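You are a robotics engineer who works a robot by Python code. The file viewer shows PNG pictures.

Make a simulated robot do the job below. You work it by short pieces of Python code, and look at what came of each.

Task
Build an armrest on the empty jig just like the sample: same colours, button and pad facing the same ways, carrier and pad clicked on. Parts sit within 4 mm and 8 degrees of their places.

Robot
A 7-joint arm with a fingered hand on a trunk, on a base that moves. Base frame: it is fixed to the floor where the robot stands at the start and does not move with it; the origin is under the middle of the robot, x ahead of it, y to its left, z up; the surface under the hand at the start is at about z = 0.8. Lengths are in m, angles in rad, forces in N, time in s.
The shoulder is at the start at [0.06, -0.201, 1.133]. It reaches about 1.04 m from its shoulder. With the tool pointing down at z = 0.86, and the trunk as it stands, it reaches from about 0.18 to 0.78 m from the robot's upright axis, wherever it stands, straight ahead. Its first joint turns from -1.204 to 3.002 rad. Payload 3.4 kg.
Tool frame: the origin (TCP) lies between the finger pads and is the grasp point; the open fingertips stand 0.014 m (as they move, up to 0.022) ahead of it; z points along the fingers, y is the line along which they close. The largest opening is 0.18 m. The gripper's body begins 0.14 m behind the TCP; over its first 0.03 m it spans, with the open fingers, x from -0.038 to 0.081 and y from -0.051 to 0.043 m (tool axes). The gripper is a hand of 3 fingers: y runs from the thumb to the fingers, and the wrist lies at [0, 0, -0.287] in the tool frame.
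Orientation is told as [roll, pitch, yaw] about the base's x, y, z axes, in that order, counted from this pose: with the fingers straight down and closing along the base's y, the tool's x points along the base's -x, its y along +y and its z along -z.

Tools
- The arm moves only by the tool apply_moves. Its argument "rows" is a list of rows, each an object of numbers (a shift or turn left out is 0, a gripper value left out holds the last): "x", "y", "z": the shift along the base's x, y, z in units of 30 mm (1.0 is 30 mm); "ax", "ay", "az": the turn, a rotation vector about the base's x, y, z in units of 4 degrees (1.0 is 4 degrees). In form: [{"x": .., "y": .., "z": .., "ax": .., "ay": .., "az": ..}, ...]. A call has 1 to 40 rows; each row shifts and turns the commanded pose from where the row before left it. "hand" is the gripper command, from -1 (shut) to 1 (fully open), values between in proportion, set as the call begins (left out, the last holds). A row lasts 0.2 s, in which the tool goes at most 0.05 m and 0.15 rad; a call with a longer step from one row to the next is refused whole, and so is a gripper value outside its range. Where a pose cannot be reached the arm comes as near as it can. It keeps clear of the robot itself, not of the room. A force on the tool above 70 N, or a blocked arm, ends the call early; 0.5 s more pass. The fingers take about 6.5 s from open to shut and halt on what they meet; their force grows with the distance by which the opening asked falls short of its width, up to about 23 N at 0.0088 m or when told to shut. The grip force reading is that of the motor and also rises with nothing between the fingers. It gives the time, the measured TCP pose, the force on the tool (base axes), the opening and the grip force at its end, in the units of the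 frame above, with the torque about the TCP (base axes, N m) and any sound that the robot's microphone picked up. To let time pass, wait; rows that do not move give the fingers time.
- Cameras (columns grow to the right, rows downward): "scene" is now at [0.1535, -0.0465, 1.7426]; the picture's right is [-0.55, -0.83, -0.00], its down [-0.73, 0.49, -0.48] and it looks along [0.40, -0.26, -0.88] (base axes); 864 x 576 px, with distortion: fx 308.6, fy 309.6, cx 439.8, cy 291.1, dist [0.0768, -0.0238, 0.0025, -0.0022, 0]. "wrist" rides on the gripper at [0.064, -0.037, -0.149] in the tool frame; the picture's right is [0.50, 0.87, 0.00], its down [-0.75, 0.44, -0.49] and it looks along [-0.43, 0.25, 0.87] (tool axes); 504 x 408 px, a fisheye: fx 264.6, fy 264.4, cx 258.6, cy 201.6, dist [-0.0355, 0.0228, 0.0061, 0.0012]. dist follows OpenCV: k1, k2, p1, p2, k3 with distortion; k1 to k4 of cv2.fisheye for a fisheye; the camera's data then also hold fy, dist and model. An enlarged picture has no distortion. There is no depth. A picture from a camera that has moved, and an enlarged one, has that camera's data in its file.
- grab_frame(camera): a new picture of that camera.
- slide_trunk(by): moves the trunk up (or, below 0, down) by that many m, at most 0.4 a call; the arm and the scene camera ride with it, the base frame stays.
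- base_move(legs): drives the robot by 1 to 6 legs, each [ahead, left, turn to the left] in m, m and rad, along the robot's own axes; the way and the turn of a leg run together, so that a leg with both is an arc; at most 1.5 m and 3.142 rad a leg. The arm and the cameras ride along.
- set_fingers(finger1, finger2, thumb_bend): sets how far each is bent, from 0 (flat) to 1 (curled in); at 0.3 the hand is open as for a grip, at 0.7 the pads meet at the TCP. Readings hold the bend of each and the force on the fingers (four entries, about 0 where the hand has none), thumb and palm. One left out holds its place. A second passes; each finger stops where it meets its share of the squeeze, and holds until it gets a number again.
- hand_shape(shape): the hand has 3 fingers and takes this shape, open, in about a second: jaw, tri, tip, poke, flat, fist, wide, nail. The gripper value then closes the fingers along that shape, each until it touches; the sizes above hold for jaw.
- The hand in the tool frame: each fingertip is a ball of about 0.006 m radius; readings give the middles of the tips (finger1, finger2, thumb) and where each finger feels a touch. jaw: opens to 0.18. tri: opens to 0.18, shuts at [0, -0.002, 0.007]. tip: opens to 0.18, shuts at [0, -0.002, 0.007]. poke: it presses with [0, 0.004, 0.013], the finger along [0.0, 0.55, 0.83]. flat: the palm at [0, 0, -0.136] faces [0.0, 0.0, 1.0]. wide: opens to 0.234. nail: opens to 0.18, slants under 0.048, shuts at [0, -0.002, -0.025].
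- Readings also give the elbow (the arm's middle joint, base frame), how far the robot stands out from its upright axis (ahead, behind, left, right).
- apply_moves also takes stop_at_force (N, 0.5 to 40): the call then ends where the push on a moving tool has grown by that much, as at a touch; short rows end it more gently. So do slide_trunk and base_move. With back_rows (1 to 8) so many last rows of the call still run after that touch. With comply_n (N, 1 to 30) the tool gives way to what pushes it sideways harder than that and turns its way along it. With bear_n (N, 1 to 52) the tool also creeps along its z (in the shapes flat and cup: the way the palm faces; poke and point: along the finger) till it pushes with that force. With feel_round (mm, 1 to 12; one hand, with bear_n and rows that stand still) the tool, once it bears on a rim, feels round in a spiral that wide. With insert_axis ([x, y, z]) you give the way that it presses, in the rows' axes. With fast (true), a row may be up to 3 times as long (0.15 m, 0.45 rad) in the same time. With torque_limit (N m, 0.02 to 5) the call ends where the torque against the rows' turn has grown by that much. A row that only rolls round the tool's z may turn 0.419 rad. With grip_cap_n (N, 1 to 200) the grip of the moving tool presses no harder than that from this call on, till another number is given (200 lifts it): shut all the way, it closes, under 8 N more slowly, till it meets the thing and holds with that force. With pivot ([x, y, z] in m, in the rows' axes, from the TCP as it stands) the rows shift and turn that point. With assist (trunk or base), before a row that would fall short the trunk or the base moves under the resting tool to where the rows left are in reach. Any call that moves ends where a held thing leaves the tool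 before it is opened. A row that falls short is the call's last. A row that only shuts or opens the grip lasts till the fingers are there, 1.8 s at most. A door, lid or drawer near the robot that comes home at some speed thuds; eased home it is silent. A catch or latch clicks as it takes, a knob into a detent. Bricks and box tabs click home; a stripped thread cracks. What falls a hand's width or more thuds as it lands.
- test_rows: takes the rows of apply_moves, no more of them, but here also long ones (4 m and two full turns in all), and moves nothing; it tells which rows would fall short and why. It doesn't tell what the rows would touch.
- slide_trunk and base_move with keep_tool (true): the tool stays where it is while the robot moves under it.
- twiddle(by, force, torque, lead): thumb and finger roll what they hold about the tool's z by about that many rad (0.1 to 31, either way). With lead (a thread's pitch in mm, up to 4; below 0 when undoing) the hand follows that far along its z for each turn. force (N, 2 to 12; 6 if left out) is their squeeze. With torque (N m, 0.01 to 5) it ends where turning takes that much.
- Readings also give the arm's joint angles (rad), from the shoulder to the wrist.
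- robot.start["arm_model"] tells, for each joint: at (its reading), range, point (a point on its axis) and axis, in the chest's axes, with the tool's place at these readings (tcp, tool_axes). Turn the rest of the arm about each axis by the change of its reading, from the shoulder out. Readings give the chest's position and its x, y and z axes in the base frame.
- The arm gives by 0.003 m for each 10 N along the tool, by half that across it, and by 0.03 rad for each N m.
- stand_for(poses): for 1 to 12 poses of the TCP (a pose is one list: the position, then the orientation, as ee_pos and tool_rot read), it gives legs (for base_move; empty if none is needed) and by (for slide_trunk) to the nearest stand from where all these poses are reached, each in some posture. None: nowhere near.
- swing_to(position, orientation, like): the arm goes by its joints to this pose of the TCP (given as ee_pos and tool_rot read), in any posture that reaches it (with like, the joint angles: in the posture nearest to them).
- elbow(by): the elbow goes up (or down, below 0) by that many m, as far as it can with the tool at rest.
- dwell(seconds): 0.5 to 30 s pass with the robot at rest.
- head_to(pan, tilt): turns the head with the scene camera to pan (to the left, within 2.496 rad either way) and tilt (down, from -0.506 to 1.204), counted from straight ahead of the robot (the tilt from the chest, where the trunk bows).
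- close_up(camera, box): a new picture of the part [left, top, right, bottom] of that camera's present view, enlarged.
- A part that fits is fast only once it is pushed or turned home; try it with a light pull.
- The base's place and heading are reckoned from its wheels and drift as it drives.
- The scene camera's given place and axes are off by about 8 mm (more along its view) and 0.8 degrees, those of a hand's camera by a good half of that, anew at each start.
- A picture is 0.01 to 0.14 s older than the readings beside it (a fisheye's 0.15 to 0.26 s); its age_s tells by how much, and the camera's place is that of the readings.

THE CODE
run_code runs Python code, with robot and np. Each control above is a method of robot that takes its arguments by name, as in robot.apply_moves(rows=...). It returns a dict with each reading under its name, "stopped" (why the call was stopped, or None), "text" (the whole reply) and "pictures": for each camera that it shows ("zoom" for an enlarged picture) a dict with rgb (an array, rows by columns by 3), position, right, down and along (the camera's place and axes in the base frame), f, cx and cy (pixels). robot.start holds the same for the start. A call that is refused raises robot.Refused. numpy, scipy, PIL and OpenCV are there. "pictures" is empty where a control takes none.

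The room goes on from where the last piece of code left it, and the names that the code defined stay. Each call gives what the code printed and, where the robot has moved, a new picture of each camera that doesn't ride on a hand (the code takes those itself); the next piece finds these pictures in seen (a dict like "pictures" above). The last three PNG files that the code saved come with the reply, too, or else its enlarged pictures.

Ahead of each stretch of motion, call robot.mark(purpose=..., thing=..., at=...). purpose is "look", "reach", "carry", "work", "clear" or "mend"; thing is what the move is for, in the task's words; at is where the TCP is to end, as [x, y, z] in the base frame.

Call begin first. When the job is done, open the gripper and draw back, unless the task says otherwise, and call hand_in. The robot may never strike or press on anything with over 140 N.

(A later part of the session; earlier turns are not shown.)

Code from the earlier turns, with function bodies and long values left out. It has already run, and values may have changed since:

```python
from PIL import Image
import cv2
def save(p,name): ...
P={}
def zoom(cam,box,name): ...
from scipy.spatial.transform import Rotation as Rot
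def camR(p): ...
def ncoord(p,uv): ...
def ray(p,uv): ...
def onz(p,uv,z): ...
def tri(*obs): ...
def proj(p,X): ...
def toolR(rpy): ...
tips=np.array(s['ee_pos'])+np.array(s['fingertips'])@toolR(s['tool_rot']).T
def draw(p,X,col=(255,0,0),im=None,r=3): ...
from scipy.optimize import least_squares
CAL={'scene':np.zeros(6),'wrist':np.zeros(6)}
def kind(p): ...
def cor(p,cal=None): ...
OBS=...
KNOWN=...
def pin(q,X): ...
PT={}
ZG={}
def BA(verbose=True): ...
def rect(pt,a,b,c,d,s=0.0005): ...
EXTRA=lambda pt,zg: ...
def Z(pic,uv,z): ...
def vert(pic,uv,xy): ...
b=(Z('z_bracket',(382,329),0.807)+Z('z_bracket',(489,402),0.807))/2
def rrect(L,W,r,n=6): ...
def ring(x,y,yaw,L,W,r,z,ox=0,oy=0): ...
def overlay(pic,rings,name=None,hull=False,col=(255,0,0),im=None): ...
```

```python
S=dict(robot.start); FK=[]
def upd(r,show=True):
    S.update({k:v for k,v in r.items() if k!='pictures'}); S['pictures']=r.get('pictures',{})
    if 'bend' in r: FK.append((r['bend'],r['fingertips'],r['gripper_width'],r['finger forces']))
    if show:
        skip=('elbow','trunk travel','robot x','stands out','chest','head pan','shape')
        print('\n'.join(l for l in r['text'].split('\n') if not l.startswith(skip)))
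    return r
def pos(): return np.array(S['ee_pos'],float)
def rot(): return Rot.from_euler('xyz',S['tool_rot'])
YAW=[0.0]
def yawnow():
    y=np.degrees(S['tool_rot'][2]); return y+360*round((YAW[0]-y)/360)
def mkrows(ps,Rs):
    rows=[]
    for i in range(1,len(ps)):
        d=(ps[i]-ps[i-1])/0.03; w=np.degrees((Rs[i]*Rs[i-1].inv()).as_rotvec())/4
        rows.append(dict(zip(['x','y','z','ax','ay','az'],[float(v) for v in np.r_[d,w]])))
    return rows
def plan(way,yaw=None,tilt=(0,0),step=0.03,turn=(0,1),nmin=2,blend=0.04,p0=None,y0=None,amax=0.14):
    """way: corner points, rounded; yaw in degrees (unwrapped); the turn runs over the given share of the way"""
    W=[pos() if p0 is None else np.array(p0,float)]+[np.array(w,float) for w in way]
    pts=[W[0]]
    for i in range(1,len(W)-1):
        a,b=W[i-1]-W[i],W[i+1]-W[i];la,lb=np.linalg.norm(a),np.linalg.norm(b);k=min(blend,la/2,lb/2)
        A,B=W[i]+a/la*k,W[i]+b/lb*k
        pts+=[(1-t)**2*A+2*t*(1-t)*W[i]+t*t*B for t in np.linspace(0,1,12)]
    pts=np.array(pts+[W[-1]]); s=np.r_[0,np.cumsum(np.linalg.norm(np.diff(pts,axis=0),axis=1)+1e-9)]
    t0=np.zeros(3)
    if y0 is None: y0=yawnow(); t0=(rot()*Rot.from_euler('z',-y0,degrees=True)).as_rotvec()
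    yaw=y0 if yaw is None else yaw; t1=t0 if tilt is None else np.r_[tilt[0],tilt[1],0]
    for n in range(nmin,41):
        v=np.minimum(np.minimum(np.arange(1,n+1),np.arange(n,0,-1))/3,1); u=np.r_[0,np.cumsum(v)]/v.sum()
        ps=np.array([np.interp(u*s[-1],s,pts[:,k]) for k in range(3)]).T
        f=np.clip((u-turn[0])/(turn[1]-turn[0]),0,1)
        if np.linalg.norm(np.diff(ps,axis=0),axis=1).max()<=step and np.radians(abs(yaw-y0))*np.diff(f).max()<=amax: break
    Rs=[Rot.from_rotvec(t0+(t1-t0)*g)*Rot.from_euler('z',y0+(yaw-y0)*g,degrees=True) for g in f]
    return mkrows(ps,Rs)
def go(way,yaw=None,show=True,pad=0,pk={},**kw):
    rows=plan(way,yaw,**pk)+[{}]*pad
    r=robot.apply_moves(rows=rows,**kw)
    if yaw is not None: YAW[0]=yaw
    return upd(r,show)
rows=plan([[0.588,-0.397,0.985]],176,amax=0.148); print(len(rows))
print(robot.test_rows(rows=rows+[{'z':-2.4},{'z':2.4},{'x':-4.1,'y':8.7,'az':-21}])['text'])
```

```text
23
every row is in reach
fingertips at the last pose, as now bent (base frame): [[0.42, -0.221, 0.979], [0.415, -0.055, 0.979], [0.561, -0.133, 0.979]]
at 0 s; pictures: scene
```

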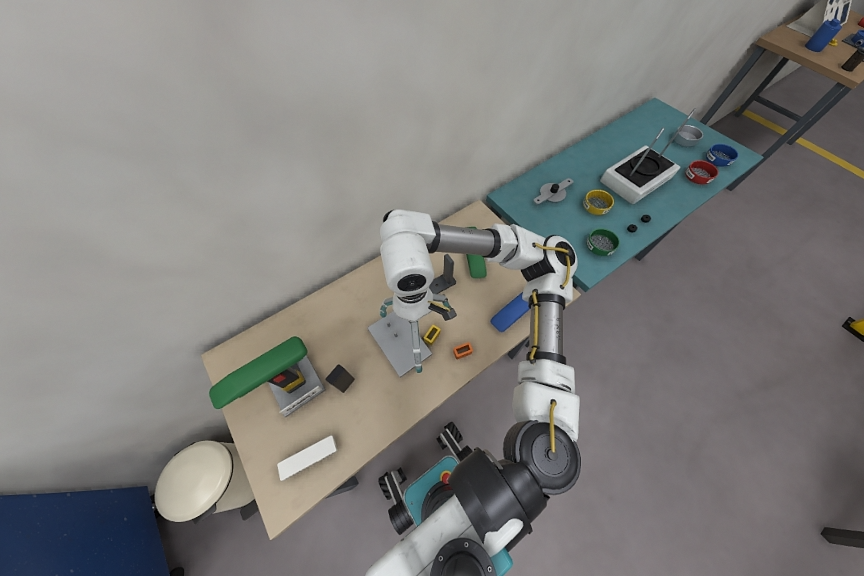

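```python
def zq(cam,box,name):
    r=robot.close_up(camera=cam,box=[int(round(b)) for b in box]); p=r['pictures']['zoom']; p['kind']=cam; p['tcp']=pos(); p['R']=toolR(S['tool_rot']); P[name]=p; return p
zq('wrist',[215,170,265,220],'w0_pegs');zq('wrist',[92,138,154,200],'w0_holes');zq('wrist',[0,86,80,186],'w0_green')
robot.mark(purpose='reach',thing='armrest bracket (post with foot)',at=[0.588,-0.397,0.915])
r=go([[0.588,-0.397,0.985]],176,pk=dict(amax=0.148),hand=-0.3)
def frame(cam,name):
    p=robot.grab_frame(camera=cam)['pictures'][cam]; p['kind']=cam; p['tcp']=pos(); p['R']=toolR(S['tool_rot']); P[name]=p; return p
def zat(full,X,half,name,sv=True):
    p=P[full];u=proj(cor(p),X)[0];H,W=p['rgb'].shape[:2];hx=half*(1.5 if p['kind']=='scene' else 1)
    u=[np.clip(u[0],hx,W-hx),np.clip(u[1],half,H-half)]
    q=zq(p['kind'],[u[0]-hx,u[1]-half,u[0]+hx,u[1]+half],name)
    if sv: save(q,name+'.png')
    return q
def big(name): Image.fromarray(P[name]['rgb']).resize((1008,816),Image.LANCZOS).save(name+'.png')
def side(names,out): Image.fromarray(np.hstack([P[n]['rgb'] if isinstance(n,str) else n for n in names])).save(out+'.png')
frame('wrist','w1');big('w1')
zat('w1',[0.5885,-0.3927,0.94],40,'w1_post',0);zat('w1',[0.5935,-0.327,0.807],36,'w1_holes',0);zat('w1',[0.53,-0.135,0.825],28,'w1_pegs',0)
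side(['w1_post','w1_holes','w1_pegs'],'a')
zat('w1',[0.444,-0.23,0.825],28,'w1_y',0);zat('w1',[0.348,-0.281,0.825],28,'w1_o',0);zat('w1',[0.62,-0.53,0.82],85,'w1_green',0)
side(['w1_y','w1_o','w1_green'],'b')
```

```text
time: 6.1
ee_pos: [0.5893, -0.3963, 0.9856]
tool_rot: [-0.003, -0.005, 3.075]
wrist_force: [0.4, -0.7, -0.2]
torque: [-0.03, 0.03, 0.0]
gripper_width: 0.0614
gripper_force: 0.0
bend: [0.56, 0.56, 0.56]
finger forces: [0.0, 0.0, 0.0, 0.0, 0.1, 0.0]
fingertips: [[0.0325, 0.0198, 0.0084], [-0.0319, 0.0197, 0.0079], [0.0004, -0.0382, 0.0076]]
joint angles: [1.85, 1.063, -1.396, 1.353, -1.569, 1.881, -1.21]
joints allow a turn about the tool's z of: [4.189, -1.745]
at 6 s; pictures: scene, w1.png, a.png, b.png
```

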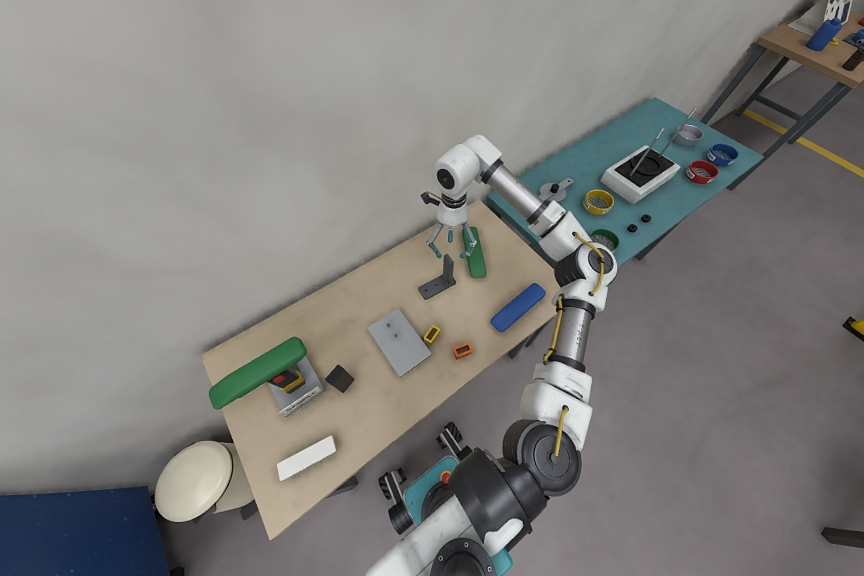

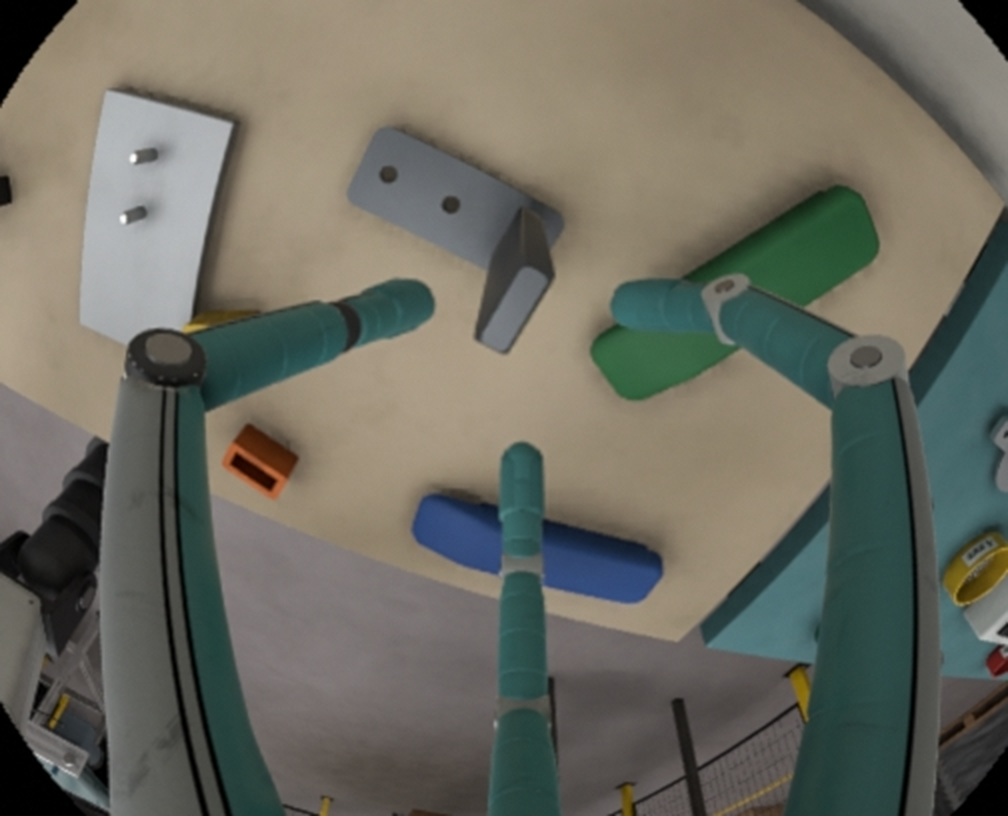

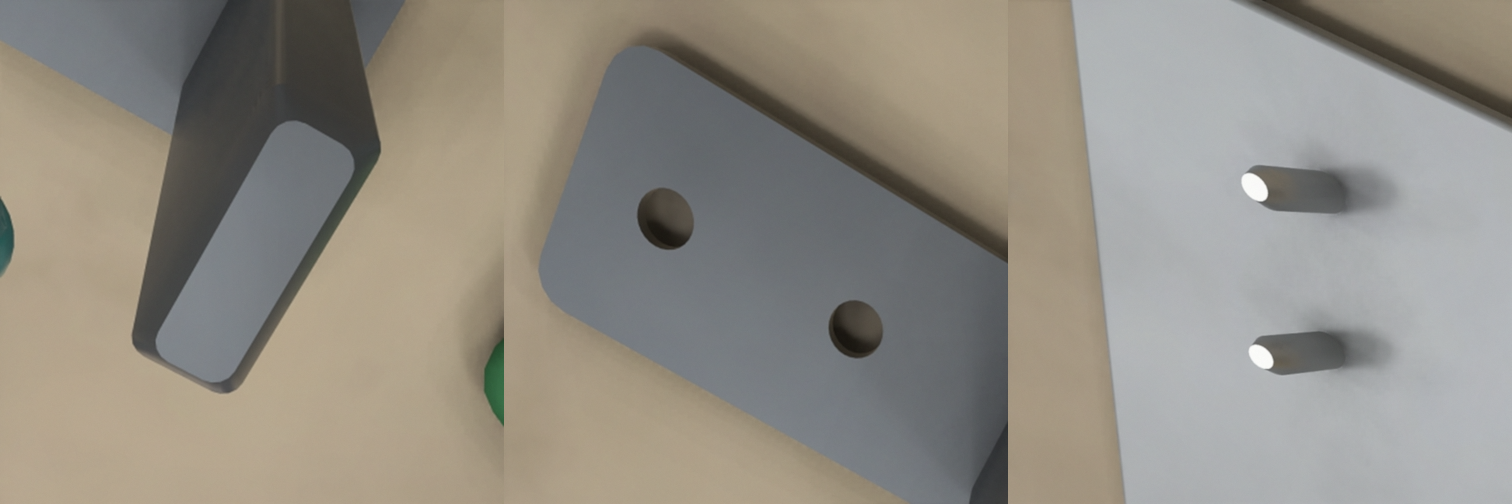

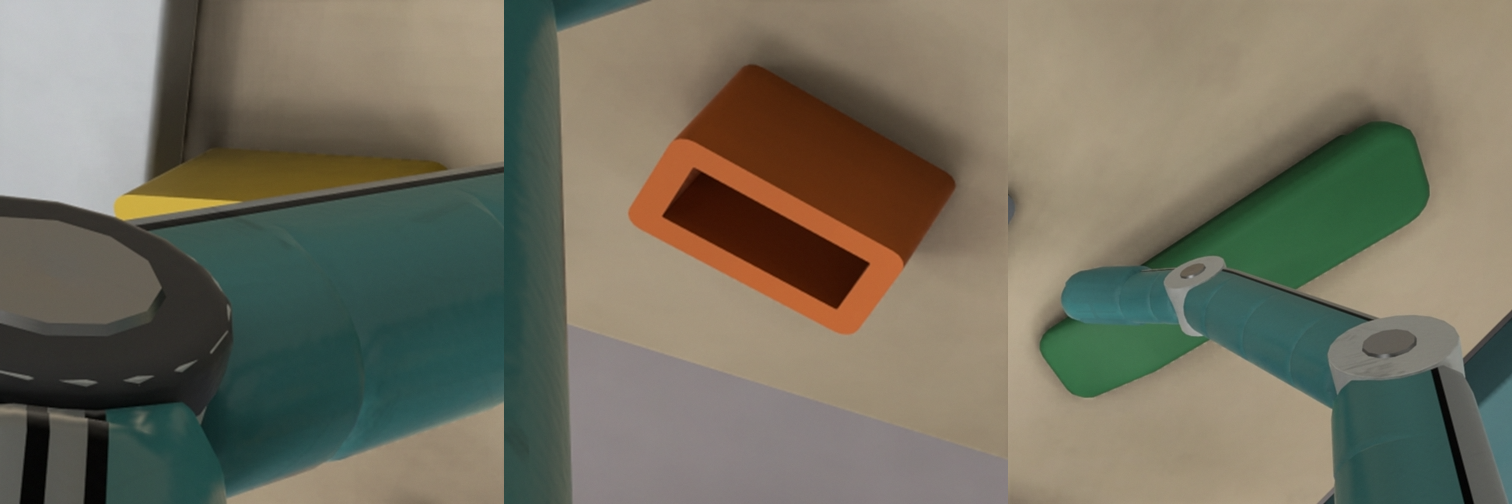

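```python
frame('scene','s1'); print(P['s1']['position'],P['s1']['along'])
zat('s1',[0.62,-0.53,0.82],34,'s1_green');zat('s1',[0.59,-0.37,0.90],36,'s1_br');zat('s1',[0.49,-0.135,0.82],38,'s1_jig',0)
side(['w0_pegs','w0_holes','w0_green'],'a')
OBS['pegF'][1].append(('w1_pegs',(246.5,186.5),1));OBS['pegN'][1].append(('w1_pegs',(253,356.5),1))
OBS['h1'][1].append(('w1_holes',(352,329),1));OBS['h2'][1].append(('w1_holes',(161.5,218.5),1))
for n,uv in [('oA',(366,264)),('oB',(333,309)),('oC',(158,216)),('oD',(191,168))]: OBS[n][1].append(('w1_o',uv,1))
OBS['post']=(None,[('w1_post',(256,251),3),('z_bracket',(447,116),2)])
BA()
```

```text
[ 0.1538 -0.0488  1.7426] [ 0.3996 -0.2625 -0.8783]
  tip wf1 [1.22   2.5714]
  tip wf2 [-1.4201 -0.5614]
  tip wf3 [-1.4029 -1.2185]
  tip sf1 [0.7794 3.7499]
  tip sf2 [-1.1078 10.1306]
cost 9.642146193960407 {'scene': array([ 0.0039,  0.0012, -0.0069, -0.0006,  0.015 ,  0.0076]), 'wrist': array([-0.0016,  0.0011,  0.0092,  0.0026, -0.001 , -0.0029])} sd [0.0037 0.0038 0.0032 0.0041 0.0036 0.0036 0.0008 0.0007 0.0008 0.0024 0.0029 0.0033]
{'foot': (np.float64(0.8089), np.float64(0.0022)), 'jig': (np.float64(0.8119), np.float64(0.0024)), 'peg': (np.float64(0.8346), np.float64(0.0018)), 'post': (np.float64(0.9399), np.float64(0.0017)), 'sl': (np.float64(0.8301), np.float64(0.0019)), 'tube': (np.float64(0.9128), np.float64(0.0021))}
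yA [ 0.4612 -0.246   0.8301] [0.0003 0.0003]
yB [ 0.4453 -0.2526  0.8301] [0.0003 0.0003]
yC [ 0.4294 -0.2145  0.8301] [0.0004 0.0005]
yD [ 0.4453 -0.2079  0.8301] [0.0003 0.0005]
oA [ 0.3528 -0.3027  0.8301] [0.0007 0.0006]
oB [ 0.3363 -0.2988  0.8301] [0.0008 0.0006]
oC [ 0.3456 -0.2586  0.8301] [0.0007 0.0006]
oD [ 0.362  -0.2625  0.8301] [0.0006 0.0005]
pegF [ 0.5523 -0.1334  0.8346] [0.0007 0.0007]
pegN [ 0.5092 -0.1349  0.8346] [0.0006 0.0006]
spegF [0.6401 0.1789 0.8346] [0.0023 0.0026]
spegN [0.5977 0.1778 0.8346] [0.0021 0.0027]
jFL [ 0.5843 -0.0732  0.8119] [0.0014 0.0011]
jNL [ 0.3932 -0.0802  0.8119] [0.0009 0.0012]
jNR [ 0.3973 -0.1975  0.8119] [0.0008 0.0008]
jFR [ 0.5885 -0.1906  0.8119] [0.0013 0.0008]
sFR [0.6772 0.121  0.8119] [0.0024 0.0022]
sFL [0.6731 0.239  0.8119] [0.0025 0.0029]
sNR [0.4853 0.1141 0.8119] [0.0017 0.002 ]
sNL [0.4818 0.2322 0.8119] [0.0019 0.0027]
h1 [ 0.5914 -0.3472  0.8089] [0.0004 0.0005]
h2 [ 0.5937 -0.3042  0.8089] [0.0004 0.0004]
tube [0.4693 0.06   0.9128] [0.0014 0.0017]
post [ 0.5896 -0.3924  0.9399] [0.0006 0.0007]
at 6 s; pictures: s1_green.png, s1_br.png, a.png
```

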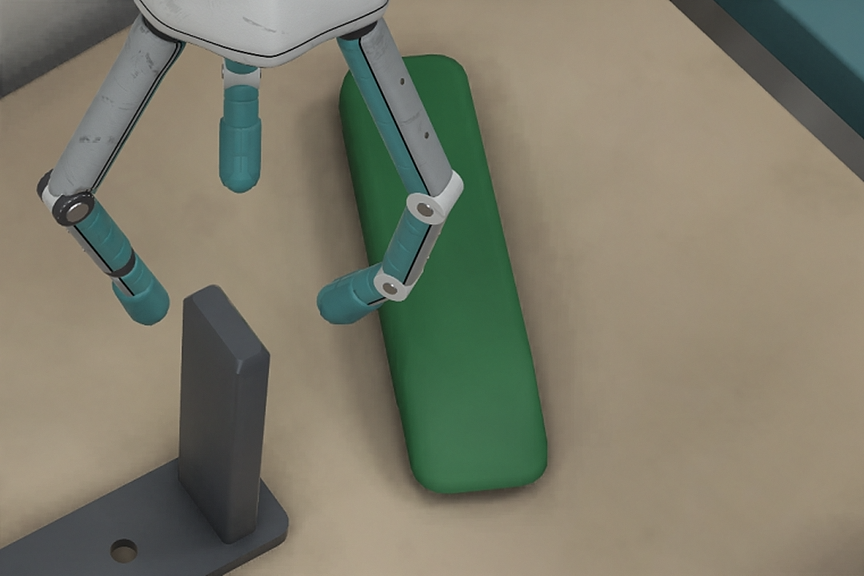

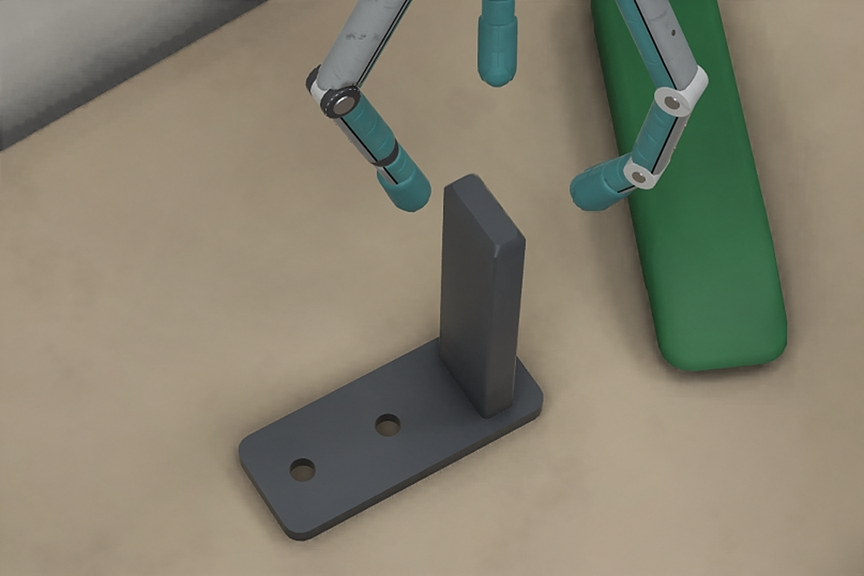

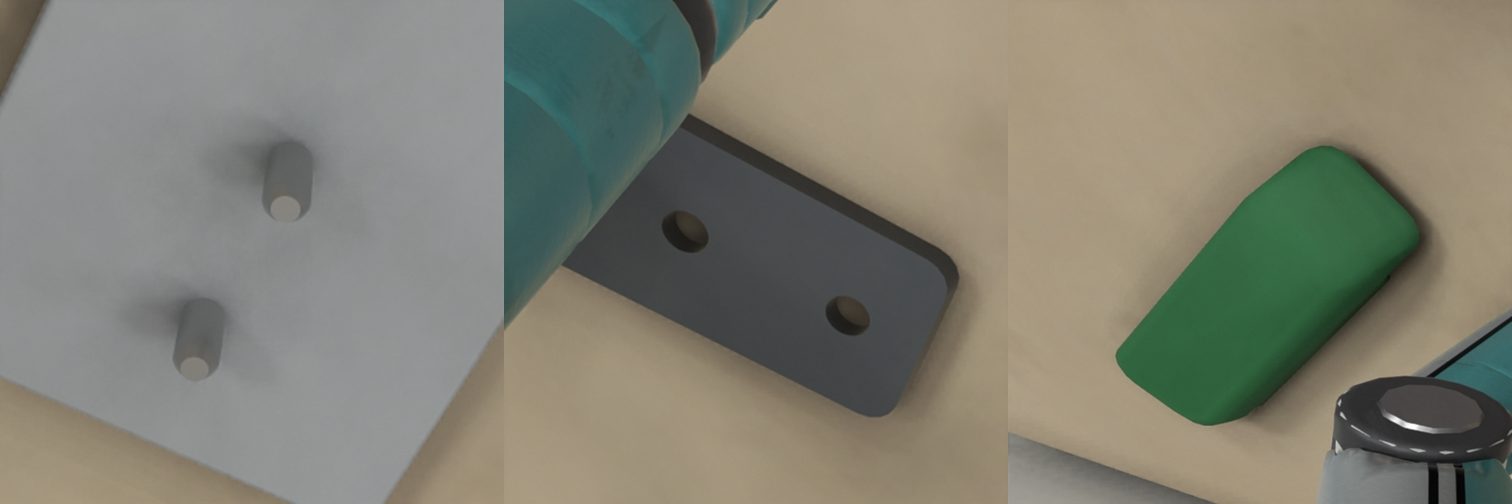

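```python
def tipsW(): return pos()+np.array(S['fingertips'])@toolR(S['tool_rot']).T
t=tipsW()
KNOWN+=[(t[0],'s1_green',(240,176),2),(t[1],'s1_green',(333,303),3),(t[2],'s1_green',(153,307),3)]
OBS['pegF'][1].append(('w0_pegs',(194.5,368.5),1));OBS['pegN'][1].append(('w0_pegs',(285.5,208.5),1))
OBS['h1'][1]+=[] if False else []
```

```text
Traceback (most recent call last):
  File "code15", line 6, in <module>
    OBS['h1'][1]+=[] if False else []
    ~~~~~~~~~^^^
TypeError: 'tuple' object does not support item assignment
at 6 s; pictures: none, as the robot has not moved
```

```python
OBS['h1'][1].extend([('w0_holes',(181,231.5),1),('s1_br',(387.5,425),1)]);OBS['h2'][1].extend([('w0_holes',(343.5,315.5),1),('s1_br',(302.5,469.5),1)])
BA(False); print(CAL,{k:PT[k] for k in ['post','h1','h2','pegN','pegF']})
def yt(psi): return np.array([-np.sin(np.radians(psi)),np.cos(np.radians(psi)),0])
d=PT['h2']-PT['post']; psi=np.degrees(np.arctan2(d[1],d[0]))+90; g=PT['post']+0.0043*yt(psi); g[2]=0.918; print(psi,g)
assert abs(psi-177)<1.5 and np.linalg.norm(g[:2]-[0.589,-0.3965])<0.002
robot.mark(purpose='reach',thing='armrest bracket (post with foot)',at=list(map(float,g)))
r=go([g],psi,pk=dict(step=0.02),hand=-0.45)
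r=upd(robot.apply_moves(rows=[{}],hand=-1))
frame('wrist','w2');big('w2');zat('w2',pos(),45,'w2_g')
```

```text
{'scene': array([ 0.0022, -0.0027, -0.0074, -0.004 ,  0.0165,  0.0046]), 'wrist': array([-0.0019,  0.0011,  0.0084,  0.0019,  0.0001, -0.0049])} {'post': array([ 0.5899, -0.392 ,  0.9411]), 'h1': array([ 0.5914, -0.3469,  0.8094]), 'h2': array([ 0.5936, -0.304 ,  0.8094]), 'pegN': array([ 0.5088, -0.135 ,  0.8354]), 'pegF': array([ 0.5518, -0.1333,  0.8354])}
177.61966727136394 [ 0.5897 -0.3963  0.918 ]
time: 7.8
ee_pos: [0.5891, -0.398, 0.9176]
tool_rot: [0.006, 0.005, 3.1]
wrist_force: [0.8, -0.3, 0.5]
torque: [0.01, -0.01, -0.02]
gripper_width: 0.0506
gripper_force: 0.1
bend: [0.59, 0.59, 0.59]
finger forces: [0.0, 0.0, 0.1, 0.1, 0.0, 0.1]
fingertips: [[0.0271, 0.0158, 0.007], [-0.0273, 0.0161, 0.0067], [0.0, -0.0305, 0.0071]]
joint angles: [1.738, 1.101, -1.414, 1.415, -1.597, 1.752, -1.216]
joints allow a turn about the tool's z of: [4.189, -1.745]
time: 11.2
ee_pos: [0.5893, -0.399, 0.9165]
tool_rot: [0.006, 0.004, 3.1]
wrist_force: [-1.4, 0.6, -0.6]
mean force: [0.07, -0.64, -0.04]
torque: [-0.04, -0.02, 0.01]
gripper_width: 0.0181
gripper_force: 23.6
bend: [0.71, 0.7, 0.64]
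finger forces: [25.3, 0.0, 0.1, 0.0, 22.4, 0.0]
fingertips: [[0.0014, 0.005, 0.0056], [-0.006, 0.0055, 0.0033], [0.0002, -0.0174, 0.0063]]
touch: [[0.0, 0.0031, 0.0055], -, [-0.0005, -0.0142, 0.0058]]
joint angles: [1.737, 1.101, -1.414, 1.417, -1.599, 1.752, -1.216]
joints allow a turn about the tool's z of: [4.189, -1.745]
at 11 s; pictures: scene, w2.png, w2_g.png
```

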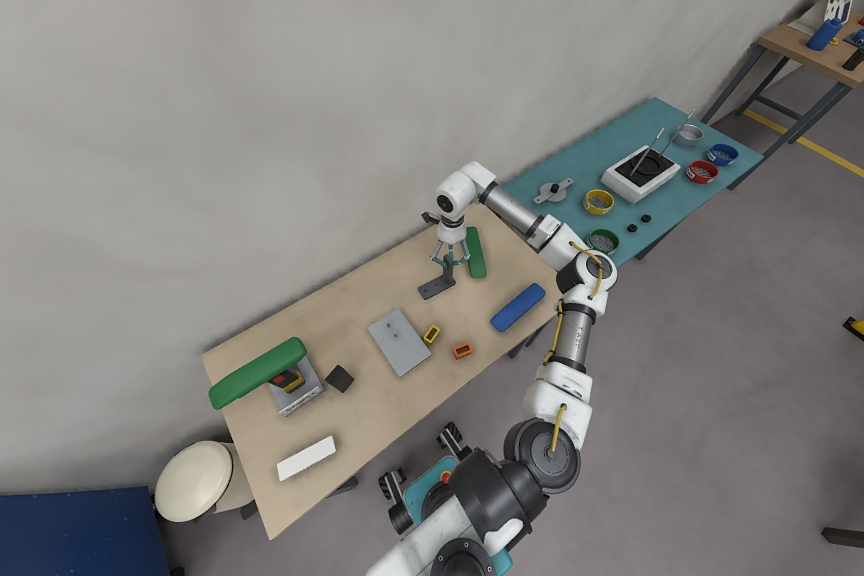

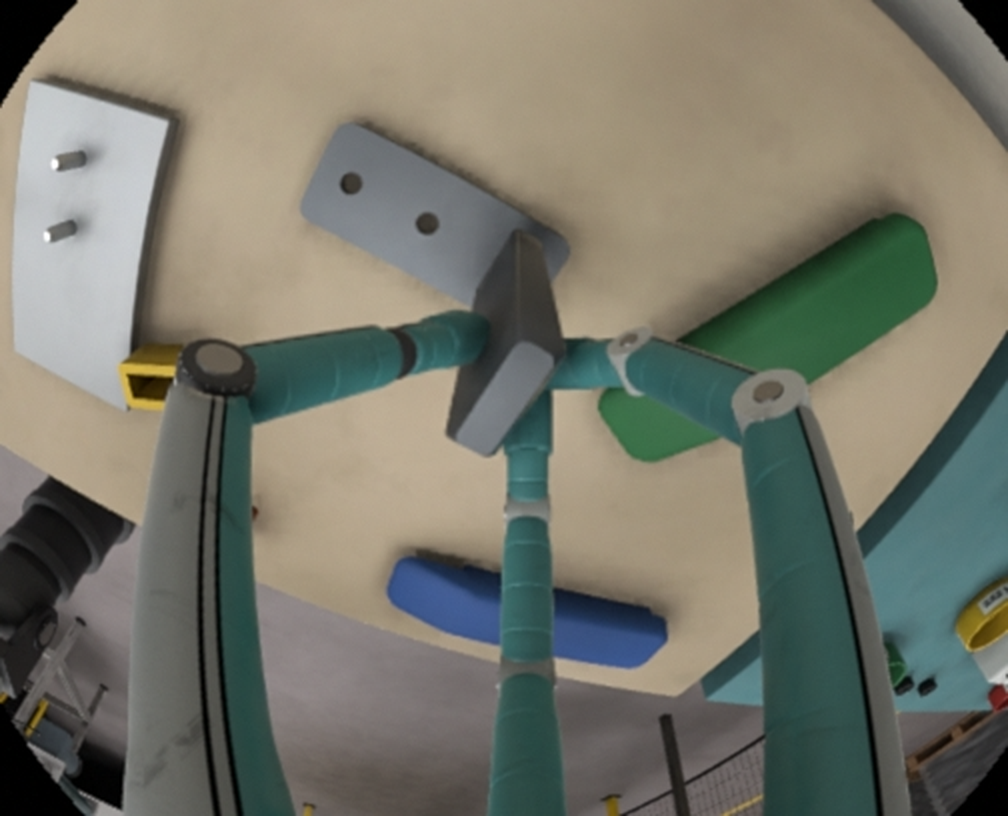

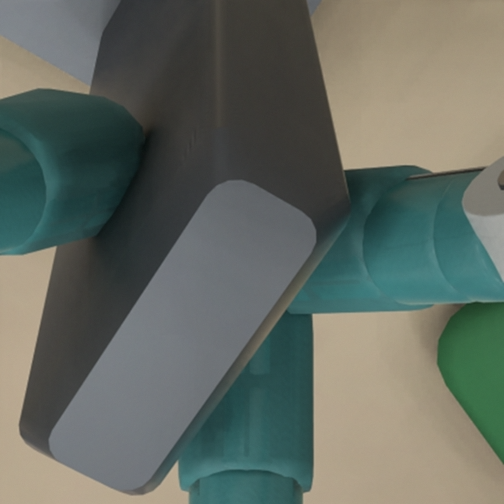

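```python
zat('w2',[0.5935,-0.327,0.807],40,'w2_holes',0);zat('w2',[0.53,-0.135,0.825],28,'w2_pegs',0)
side([draw(cor('w2_holes'),[PT['h1'],PT['h2']]),draw(cor('w2_pegs'),[PT['pegN'],PT['pegF']]),draw(cor('w2_g'),[PT['post']])],'a')
zat('w2',[0.70,-0.585,0.82],45,'w2_gfar',0);zat('w2',[0.545,-0.49,0.82],40,'w2_gnear',0);zat('w2',[0.36,-0.52,0.82],80,'w2_blue',0)
side(['w2_gfar','w2_gnear','w2_blue'],'b')
frame('scene','s2');zat('s2',[0.59,-0.38,0.89],30,'s2_br')
```

```text
at 11 s; pictures: a.png, b.png, s2_br.png
```

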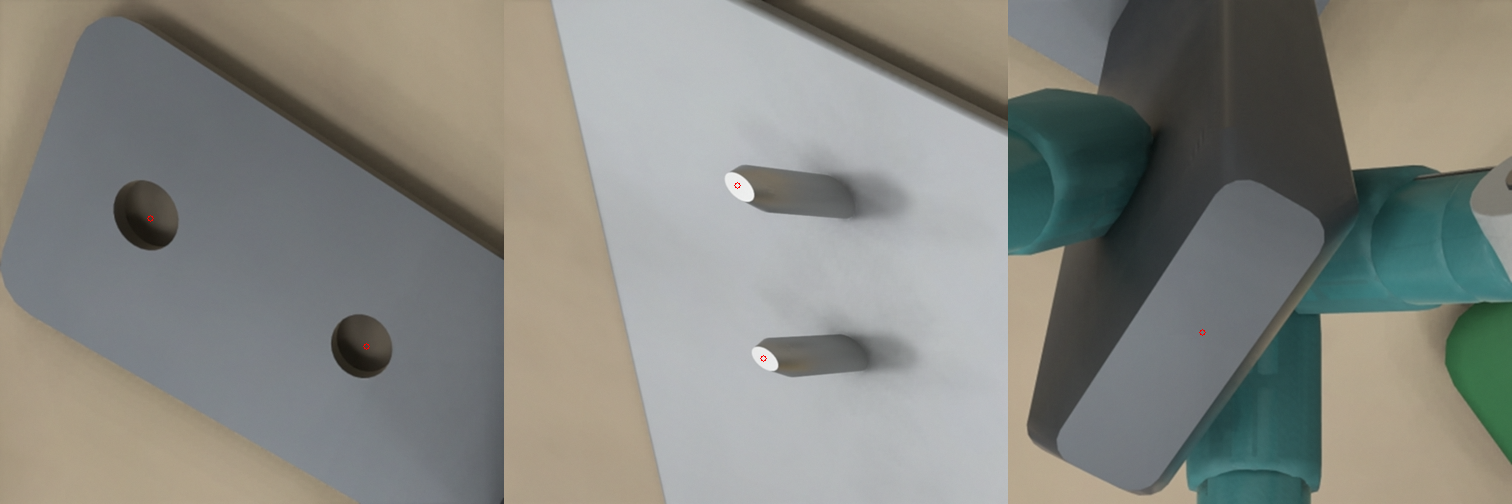

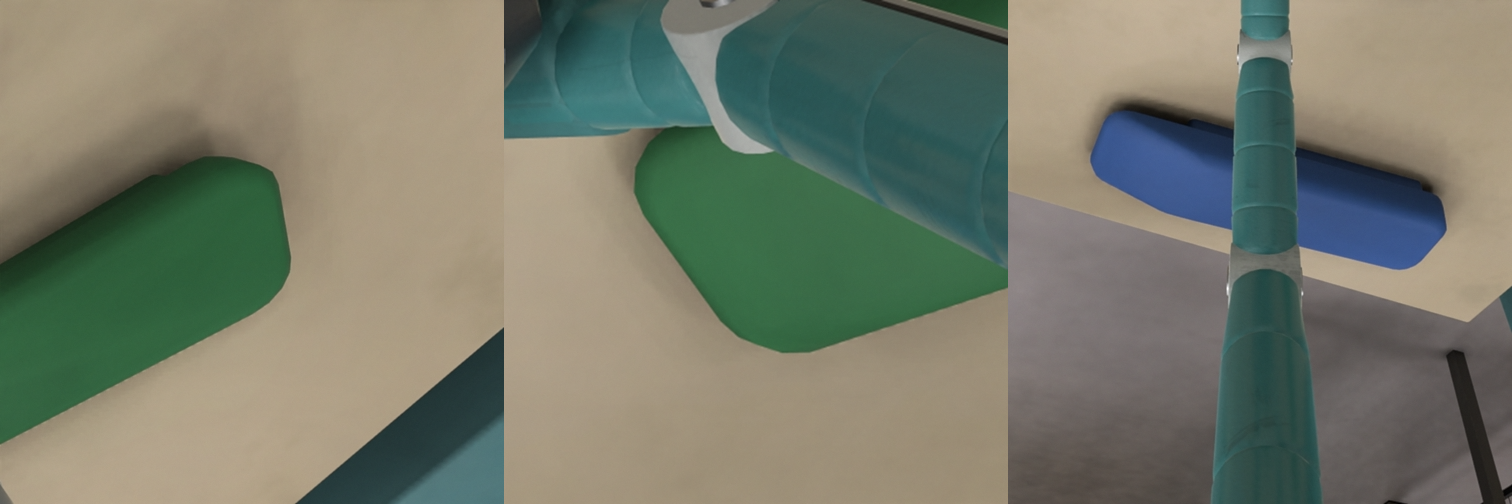

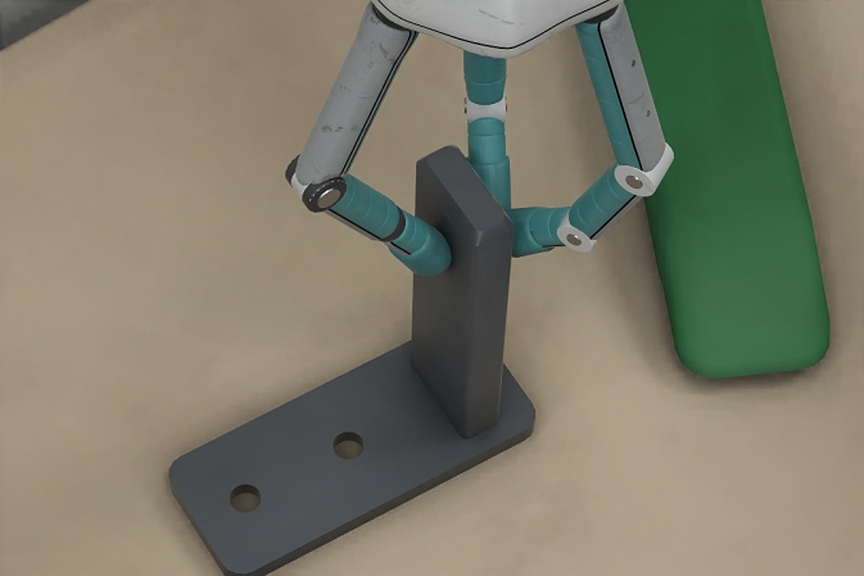

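```python
OBS['pegF'][1].append(('w2_pegs',(235.5,186.5),1));OBS['pegN'][1].append(('w2_pegs',(261,359),1)); BA(False)
CMD={'p':np.array([0.5884,-0.397,0.9174]),'yaw':177.45,'t':np.array([0.003,0.005])}
def plan(way,yaw=None,tilt=None,step=0.03,turn=(0,1),nmin=2,blend=0.04,amax=0.14,c=None):
    c=c or CMD
    W=[c['p']]+[np.array(w,float) for w in way]; pts=[W[0]]
    for i in range(1,len(W)-1):
        a,b=W[i-1]-W[i],W[i+1]-W[i];la,lb=np.linalg.norm(a),np.linalg.norm(b);k=min(blend,la/2,lb/2)
        A,B=W[i]+a/la*k,W[i]+b/lb*k
        pts+=[(1-t)**2*A+2*t*(1-t)*W[i]+t*t*B for t in np.linspace(0,1,12)]
    pts=np.array(pts+[W[-1]]); s=np.r_[0,np.cumsum(np.linalg.norm(np.diff(pts,axis=0),axis=1)+1e-9)]
    y0=c['yaw'];t0=c['t']; yaw=y0 if yaw is None else yaw; t1=t0 if tilt is None else np.array(tilt,float)
    for n in range(nmin,41):
        v=np.minimum(np.minimum(np.arange(1,n+1),np.arange(n,0,-1))/3,1); u=np.r_[0,np.cumsum(v)]/v.sum()
        ps=np.array([np.interp(u*s[-1],s,pts[:,k]) for k in range(3)]).T
        f=np.clip((u-turn[0])/(turn[1]-turn[0]),0,1)
        if np.linalg.norm(np.diff(ps,axis=0),axis=1).max()<=step and np.radians(abs(yaw-y0))*np.diff(f).max()<=amax: break
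    Rs=[Rot.from_euler('xyz',[*(t0+(t1-t0)*g),np.radians(y0+(yaw-y0)*g)]) for g in f]
    return mkrows(ps,Rs),{'p':W[-1],'yaw':yaw,'t':t1}
def resync():
    YAW[0]=CMD['yaw']; CMD.update(p=pos(),yaw=yawnow(),t=np.array(S['tool_rot'][:2]))
def go(way,yaw=None,show=True,pad=0,pk={},**kw):
    rows,c=plan(way,yaw,**pk)
    r=robot.apply_moves(rows=rows+[{}]*pad,**kw); CMD.update(c); YAW[0]=c['yaw']; upd(r,show)
    if r['stopped']: print('STOPPED',r['stopped']); resync()
    return r
def ang(v): return np.degrees(np.arctan2(v[1],v[0]))
def Rz(d): return Rot.from_euler('z',d,degrees=True).as_matrix()
h1=Z('w2_holes',(362,346),ZG['foot']);h2=Z('w2_holes',(146,215),ZG['foot'])
JY=ang(PT['pegF']-PT['pegN']); dy=JY-ang(h2-h1); print(h1,h2,JY,dy,ZG,PT['pegN'],PT['pegF'])
Rt=toolR(S['tool_rot']); HT=[Rt.T@(h-pos()) for h in (h1,h2)]; print(HT)
tgt=(PT['pegF']+PT['pegN'])/2+Rz(dy)@(pos()-(h1+h2)/2); tgt[2]=0.9605; print(tgt)
robot.mark(purpose='carry',thing='armrest bracket onto the jig pins',at=[float(tgt[0]),float(tgt[1]),0.928])
r=go([[*CMD['p'][:2],0.985],[*tgt[:2],0.985],tgt],177.6+dy,pk=dict(turn=(0.1,0.9),amax=0.12))
frame('wrist','w3');big('w3')
Rt=toolR(S['tool_rot']);hw=[pos()+Rt@h for h in HT]
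zat('w3',(hw[0]+hw[1])/2,40,'w3_holes',0);zat('w3',pos(),45,'w3_g',0);zat('w3',[0.444,-0.23,0.825],36,'w3_y',0)
side([draw(cor('w3_holes'),[PT['pegN'],PT['pegF']],(0,255,0),draw(cor('w3_holes'),hw)),'w3_g','w3_y'],'a')
frame('scene','s3');zat('s3',[0.49,-0.136,0.90],36,'s3_br')
```

```text
[ 0.5912 -0.3463  0.8081] [ 0.5939 -0.3032  0.8081] 2.1260686466019716 -84.27552872938183 {'foot': np.float64(0.8080506859552283), 'jig': np.float64(0.8122329398285176), 'peg': np.float64(0.834201384518714), 'sl': np.float64(0.8302135914832851), 'tube': np.float64(0.9131754121776525), 'post': np.float64(0.9404046709887796)} [ 0.509  -0.1345  0.8342] [ 0.5522 -0.1329  0.8342]
[array([-0.0007, -0.0534,  0.1081]), array([ 0.0002, -0.0966,  0.1079])]
[ 0.4564 -0.1378  0.9605]
time: 16.2
ee_pos: [0.4574, -0.1375, 0.9604]
tool_rot: [0.004, 0.004, 1.631]
wrist_force: [0.3, 0.3, -6.1]
torque: [-0.03, 0.13, 0.0]
gripper_width: 0.0182
gripper_force: 22.9
bend: [0.71, 0.7, 0.64]
finger forces: [0.0, 0.0, 0.0, 0.0, 22.3, 0.0]
fingertips: [[0.0014, 0.005, 0.0056], [-0.006, 0.0055, 0.0033], [0.0001, -0.0181, 0.0063]]
touch: [-, -, [-0.0005, -0.0147, 0.0054]]
joint angles: [1.84, 0.822, -1.417, 1.943, -1.395, 1.777, 1.087]
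joints allow a turn about the tool's z of: [1.92, -4.014]
at 16 s; pictures: scene, w3.png, a.png, s3_br.png
```

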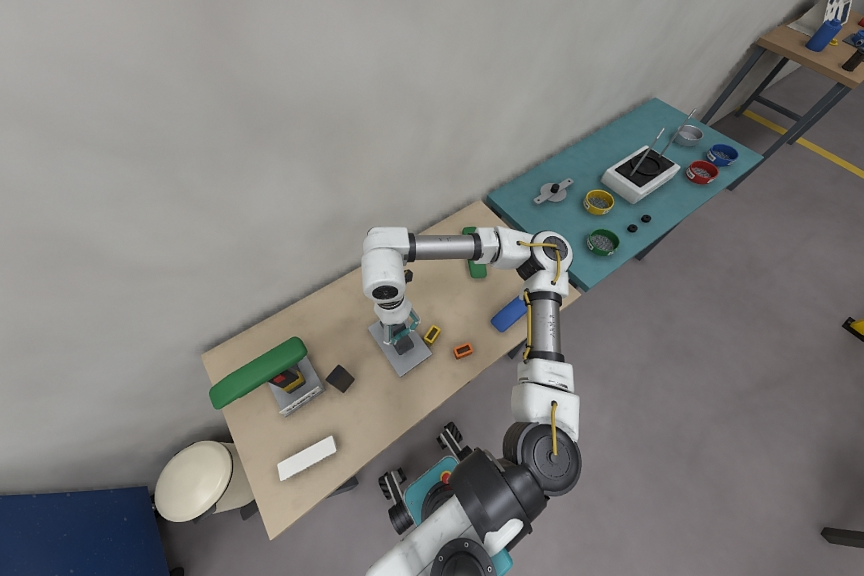

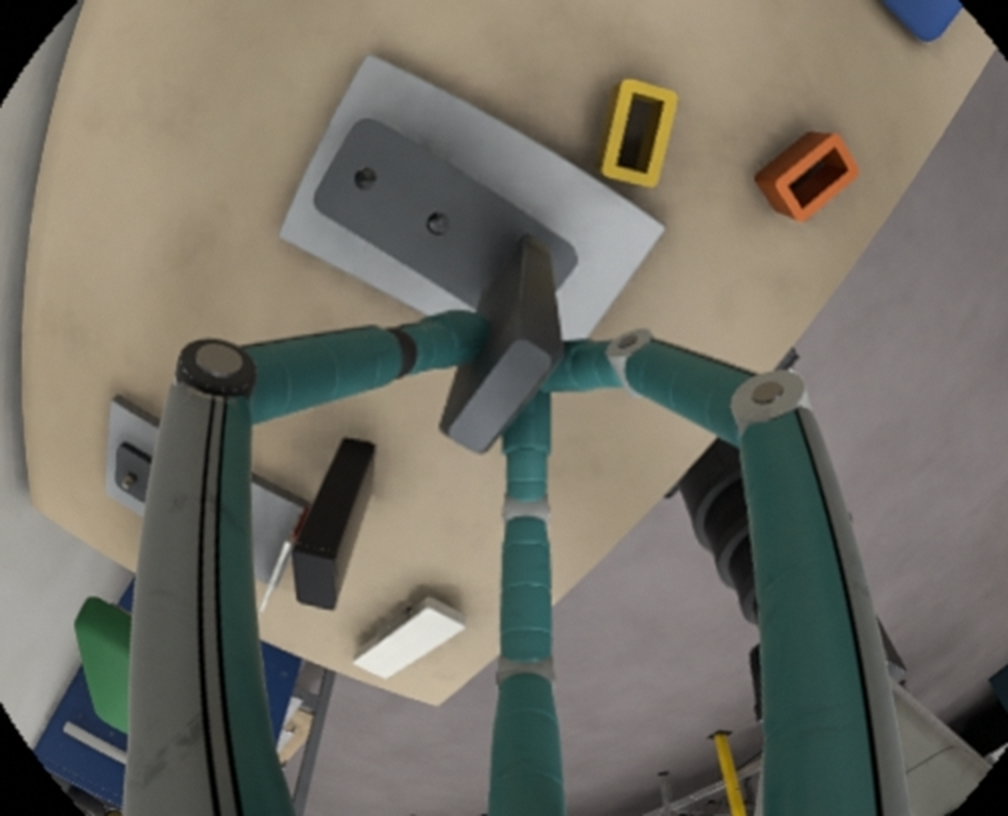

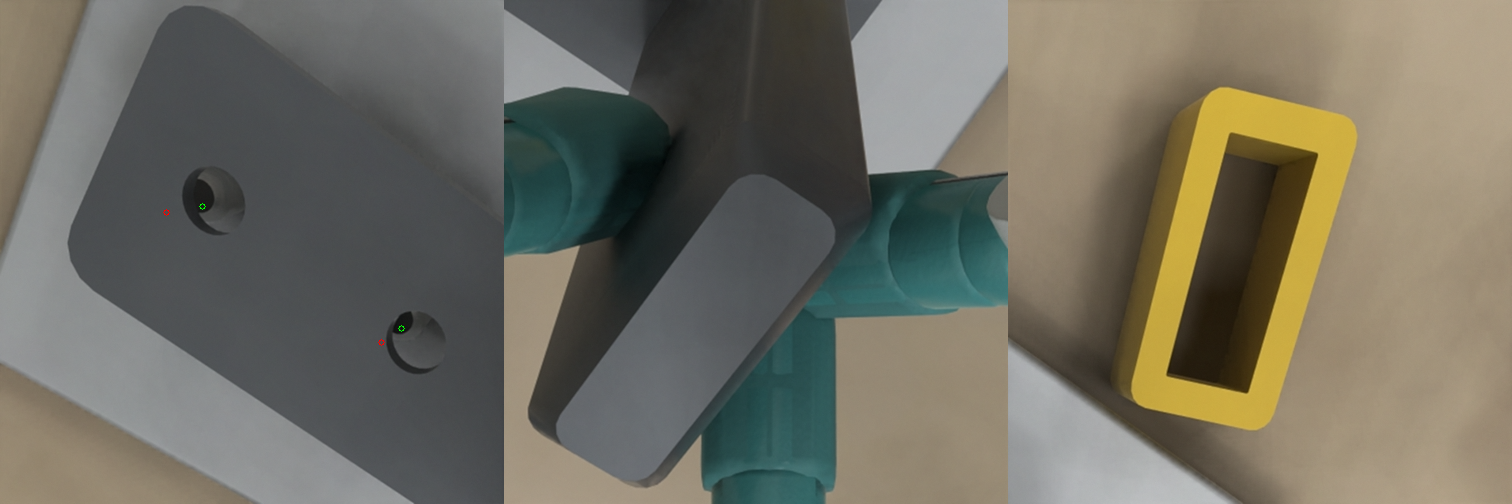

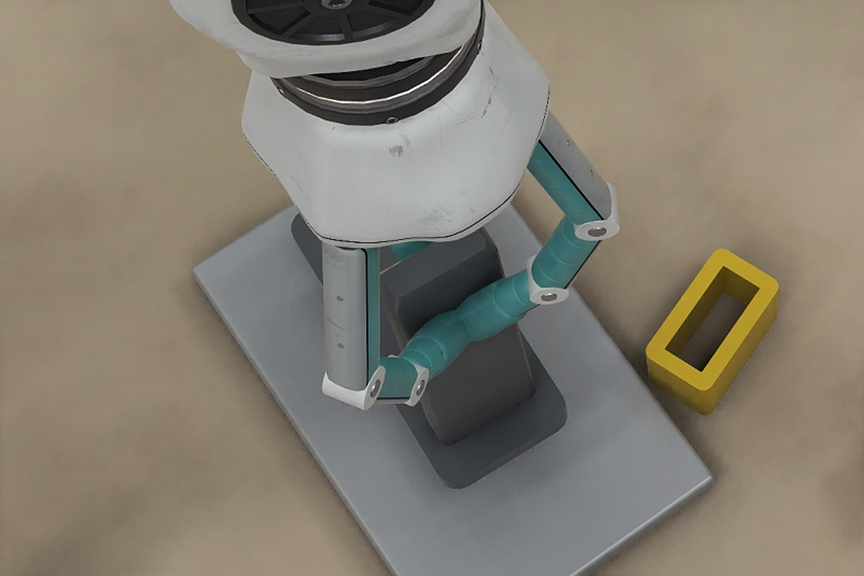

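```python
for n,uv in [('yA',(222,133)),('yB',(310,153)),('yC',(240,393)),('yD',(158,375))]: OBS[n][1].append(('w3_y',uv,1))
BA(False)
# bracket model: origin at post axis on foot top, x toward the holes
BM={'h1':np.array([0.0452,0,0]),'h2':np.array([0.0883,0,0]),'top':np.array([0,0,0.132])}
def fitpose(obs,p0,R0_,piv,sp=0.0015,sr=0.06):
    def T(x): 
        R=Rot.from_rotvec(x[3:]).as_matrix(); return piv+x[:3]+R@(p0-piv),R@R0_
    def res(x):
        p,R=T(x); r=list(x[:3]/sp)+list(x[3:]/sr)
        for X,pic,uv,sg in obs: r+=list((pin(cor(pic),p+R@X)-uv)/sg)
        return np.array(r)
    s=least_squares(res,np.zeros(6),x_scale=0.001); print('dx',s.x[:3],'rot deg',np.degrees(s.x[3:]),'res',s.fun[6:]); return T(s.x)
R_=Rz(ang(hw[1]-hw[0])); p_=hw[0]-R_@BM['h1']
pb,Rb=fitpose([(BM['h1'],'w3_holes',(416,342.5),1),(BM['h2'],'w3_holes',(213.5,201),1),(BM['top'],'w3_g',(196,321),4)],p_,R_,p_+[0,0,0.102])
print(pb,Rot.from_matrix(Rb).as_euler('xyz',degrees=True),pb+Rb@BM['h1'],pb+Rb@BM['h2'],PT['pegN'],PT['pegF'])
def brings(p,R): return [p+q@R.T for q in [ring(0,0,0,0.131,0.055,0.008,0,0.0445),ring(0,0,0,0.014,0.038,0.002,0),ring(0,0,0,0.014,0.038,0.002,0.126)]]
overlay('s3_br',brings(pb,Rb),'o1.png'); overlay('s2_br',brings(h1-Rz(ang(h2-h1))@BM['h1'],Rz(ang(h2-h1))),'o2.png')
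zat('w3',[0.47,0.06,0.86],50,'w3_tube',0);zat('w3',[0.35,0.215,0.815],34,'w3_white',0);zat('w3',[0.35,-0.281,0.82],34,'w3_o',0)
side(['w3_tube','w3_white','w3_o'],'b')
```

```text
dx [-0.002 -0.001  0.   ] rot deg [ 0.7171  2.2674 -3.6118] res [-0.08   -0.1012  0.0232  0.0767 -0.2683  0.0017]
[ 0.459  -0.1354  0.8522] [ 0.7343  2.2615 -1.3633] [ 0.5042 -0.1365  0.8504] [ 0.5472 -0.1375  0.8487] [ 0.5098 -0.135   0.8348] [ 0.5529 -0.1337  0.8348]
at 16 s; pictures: o1.png, o2.png, b.png
```

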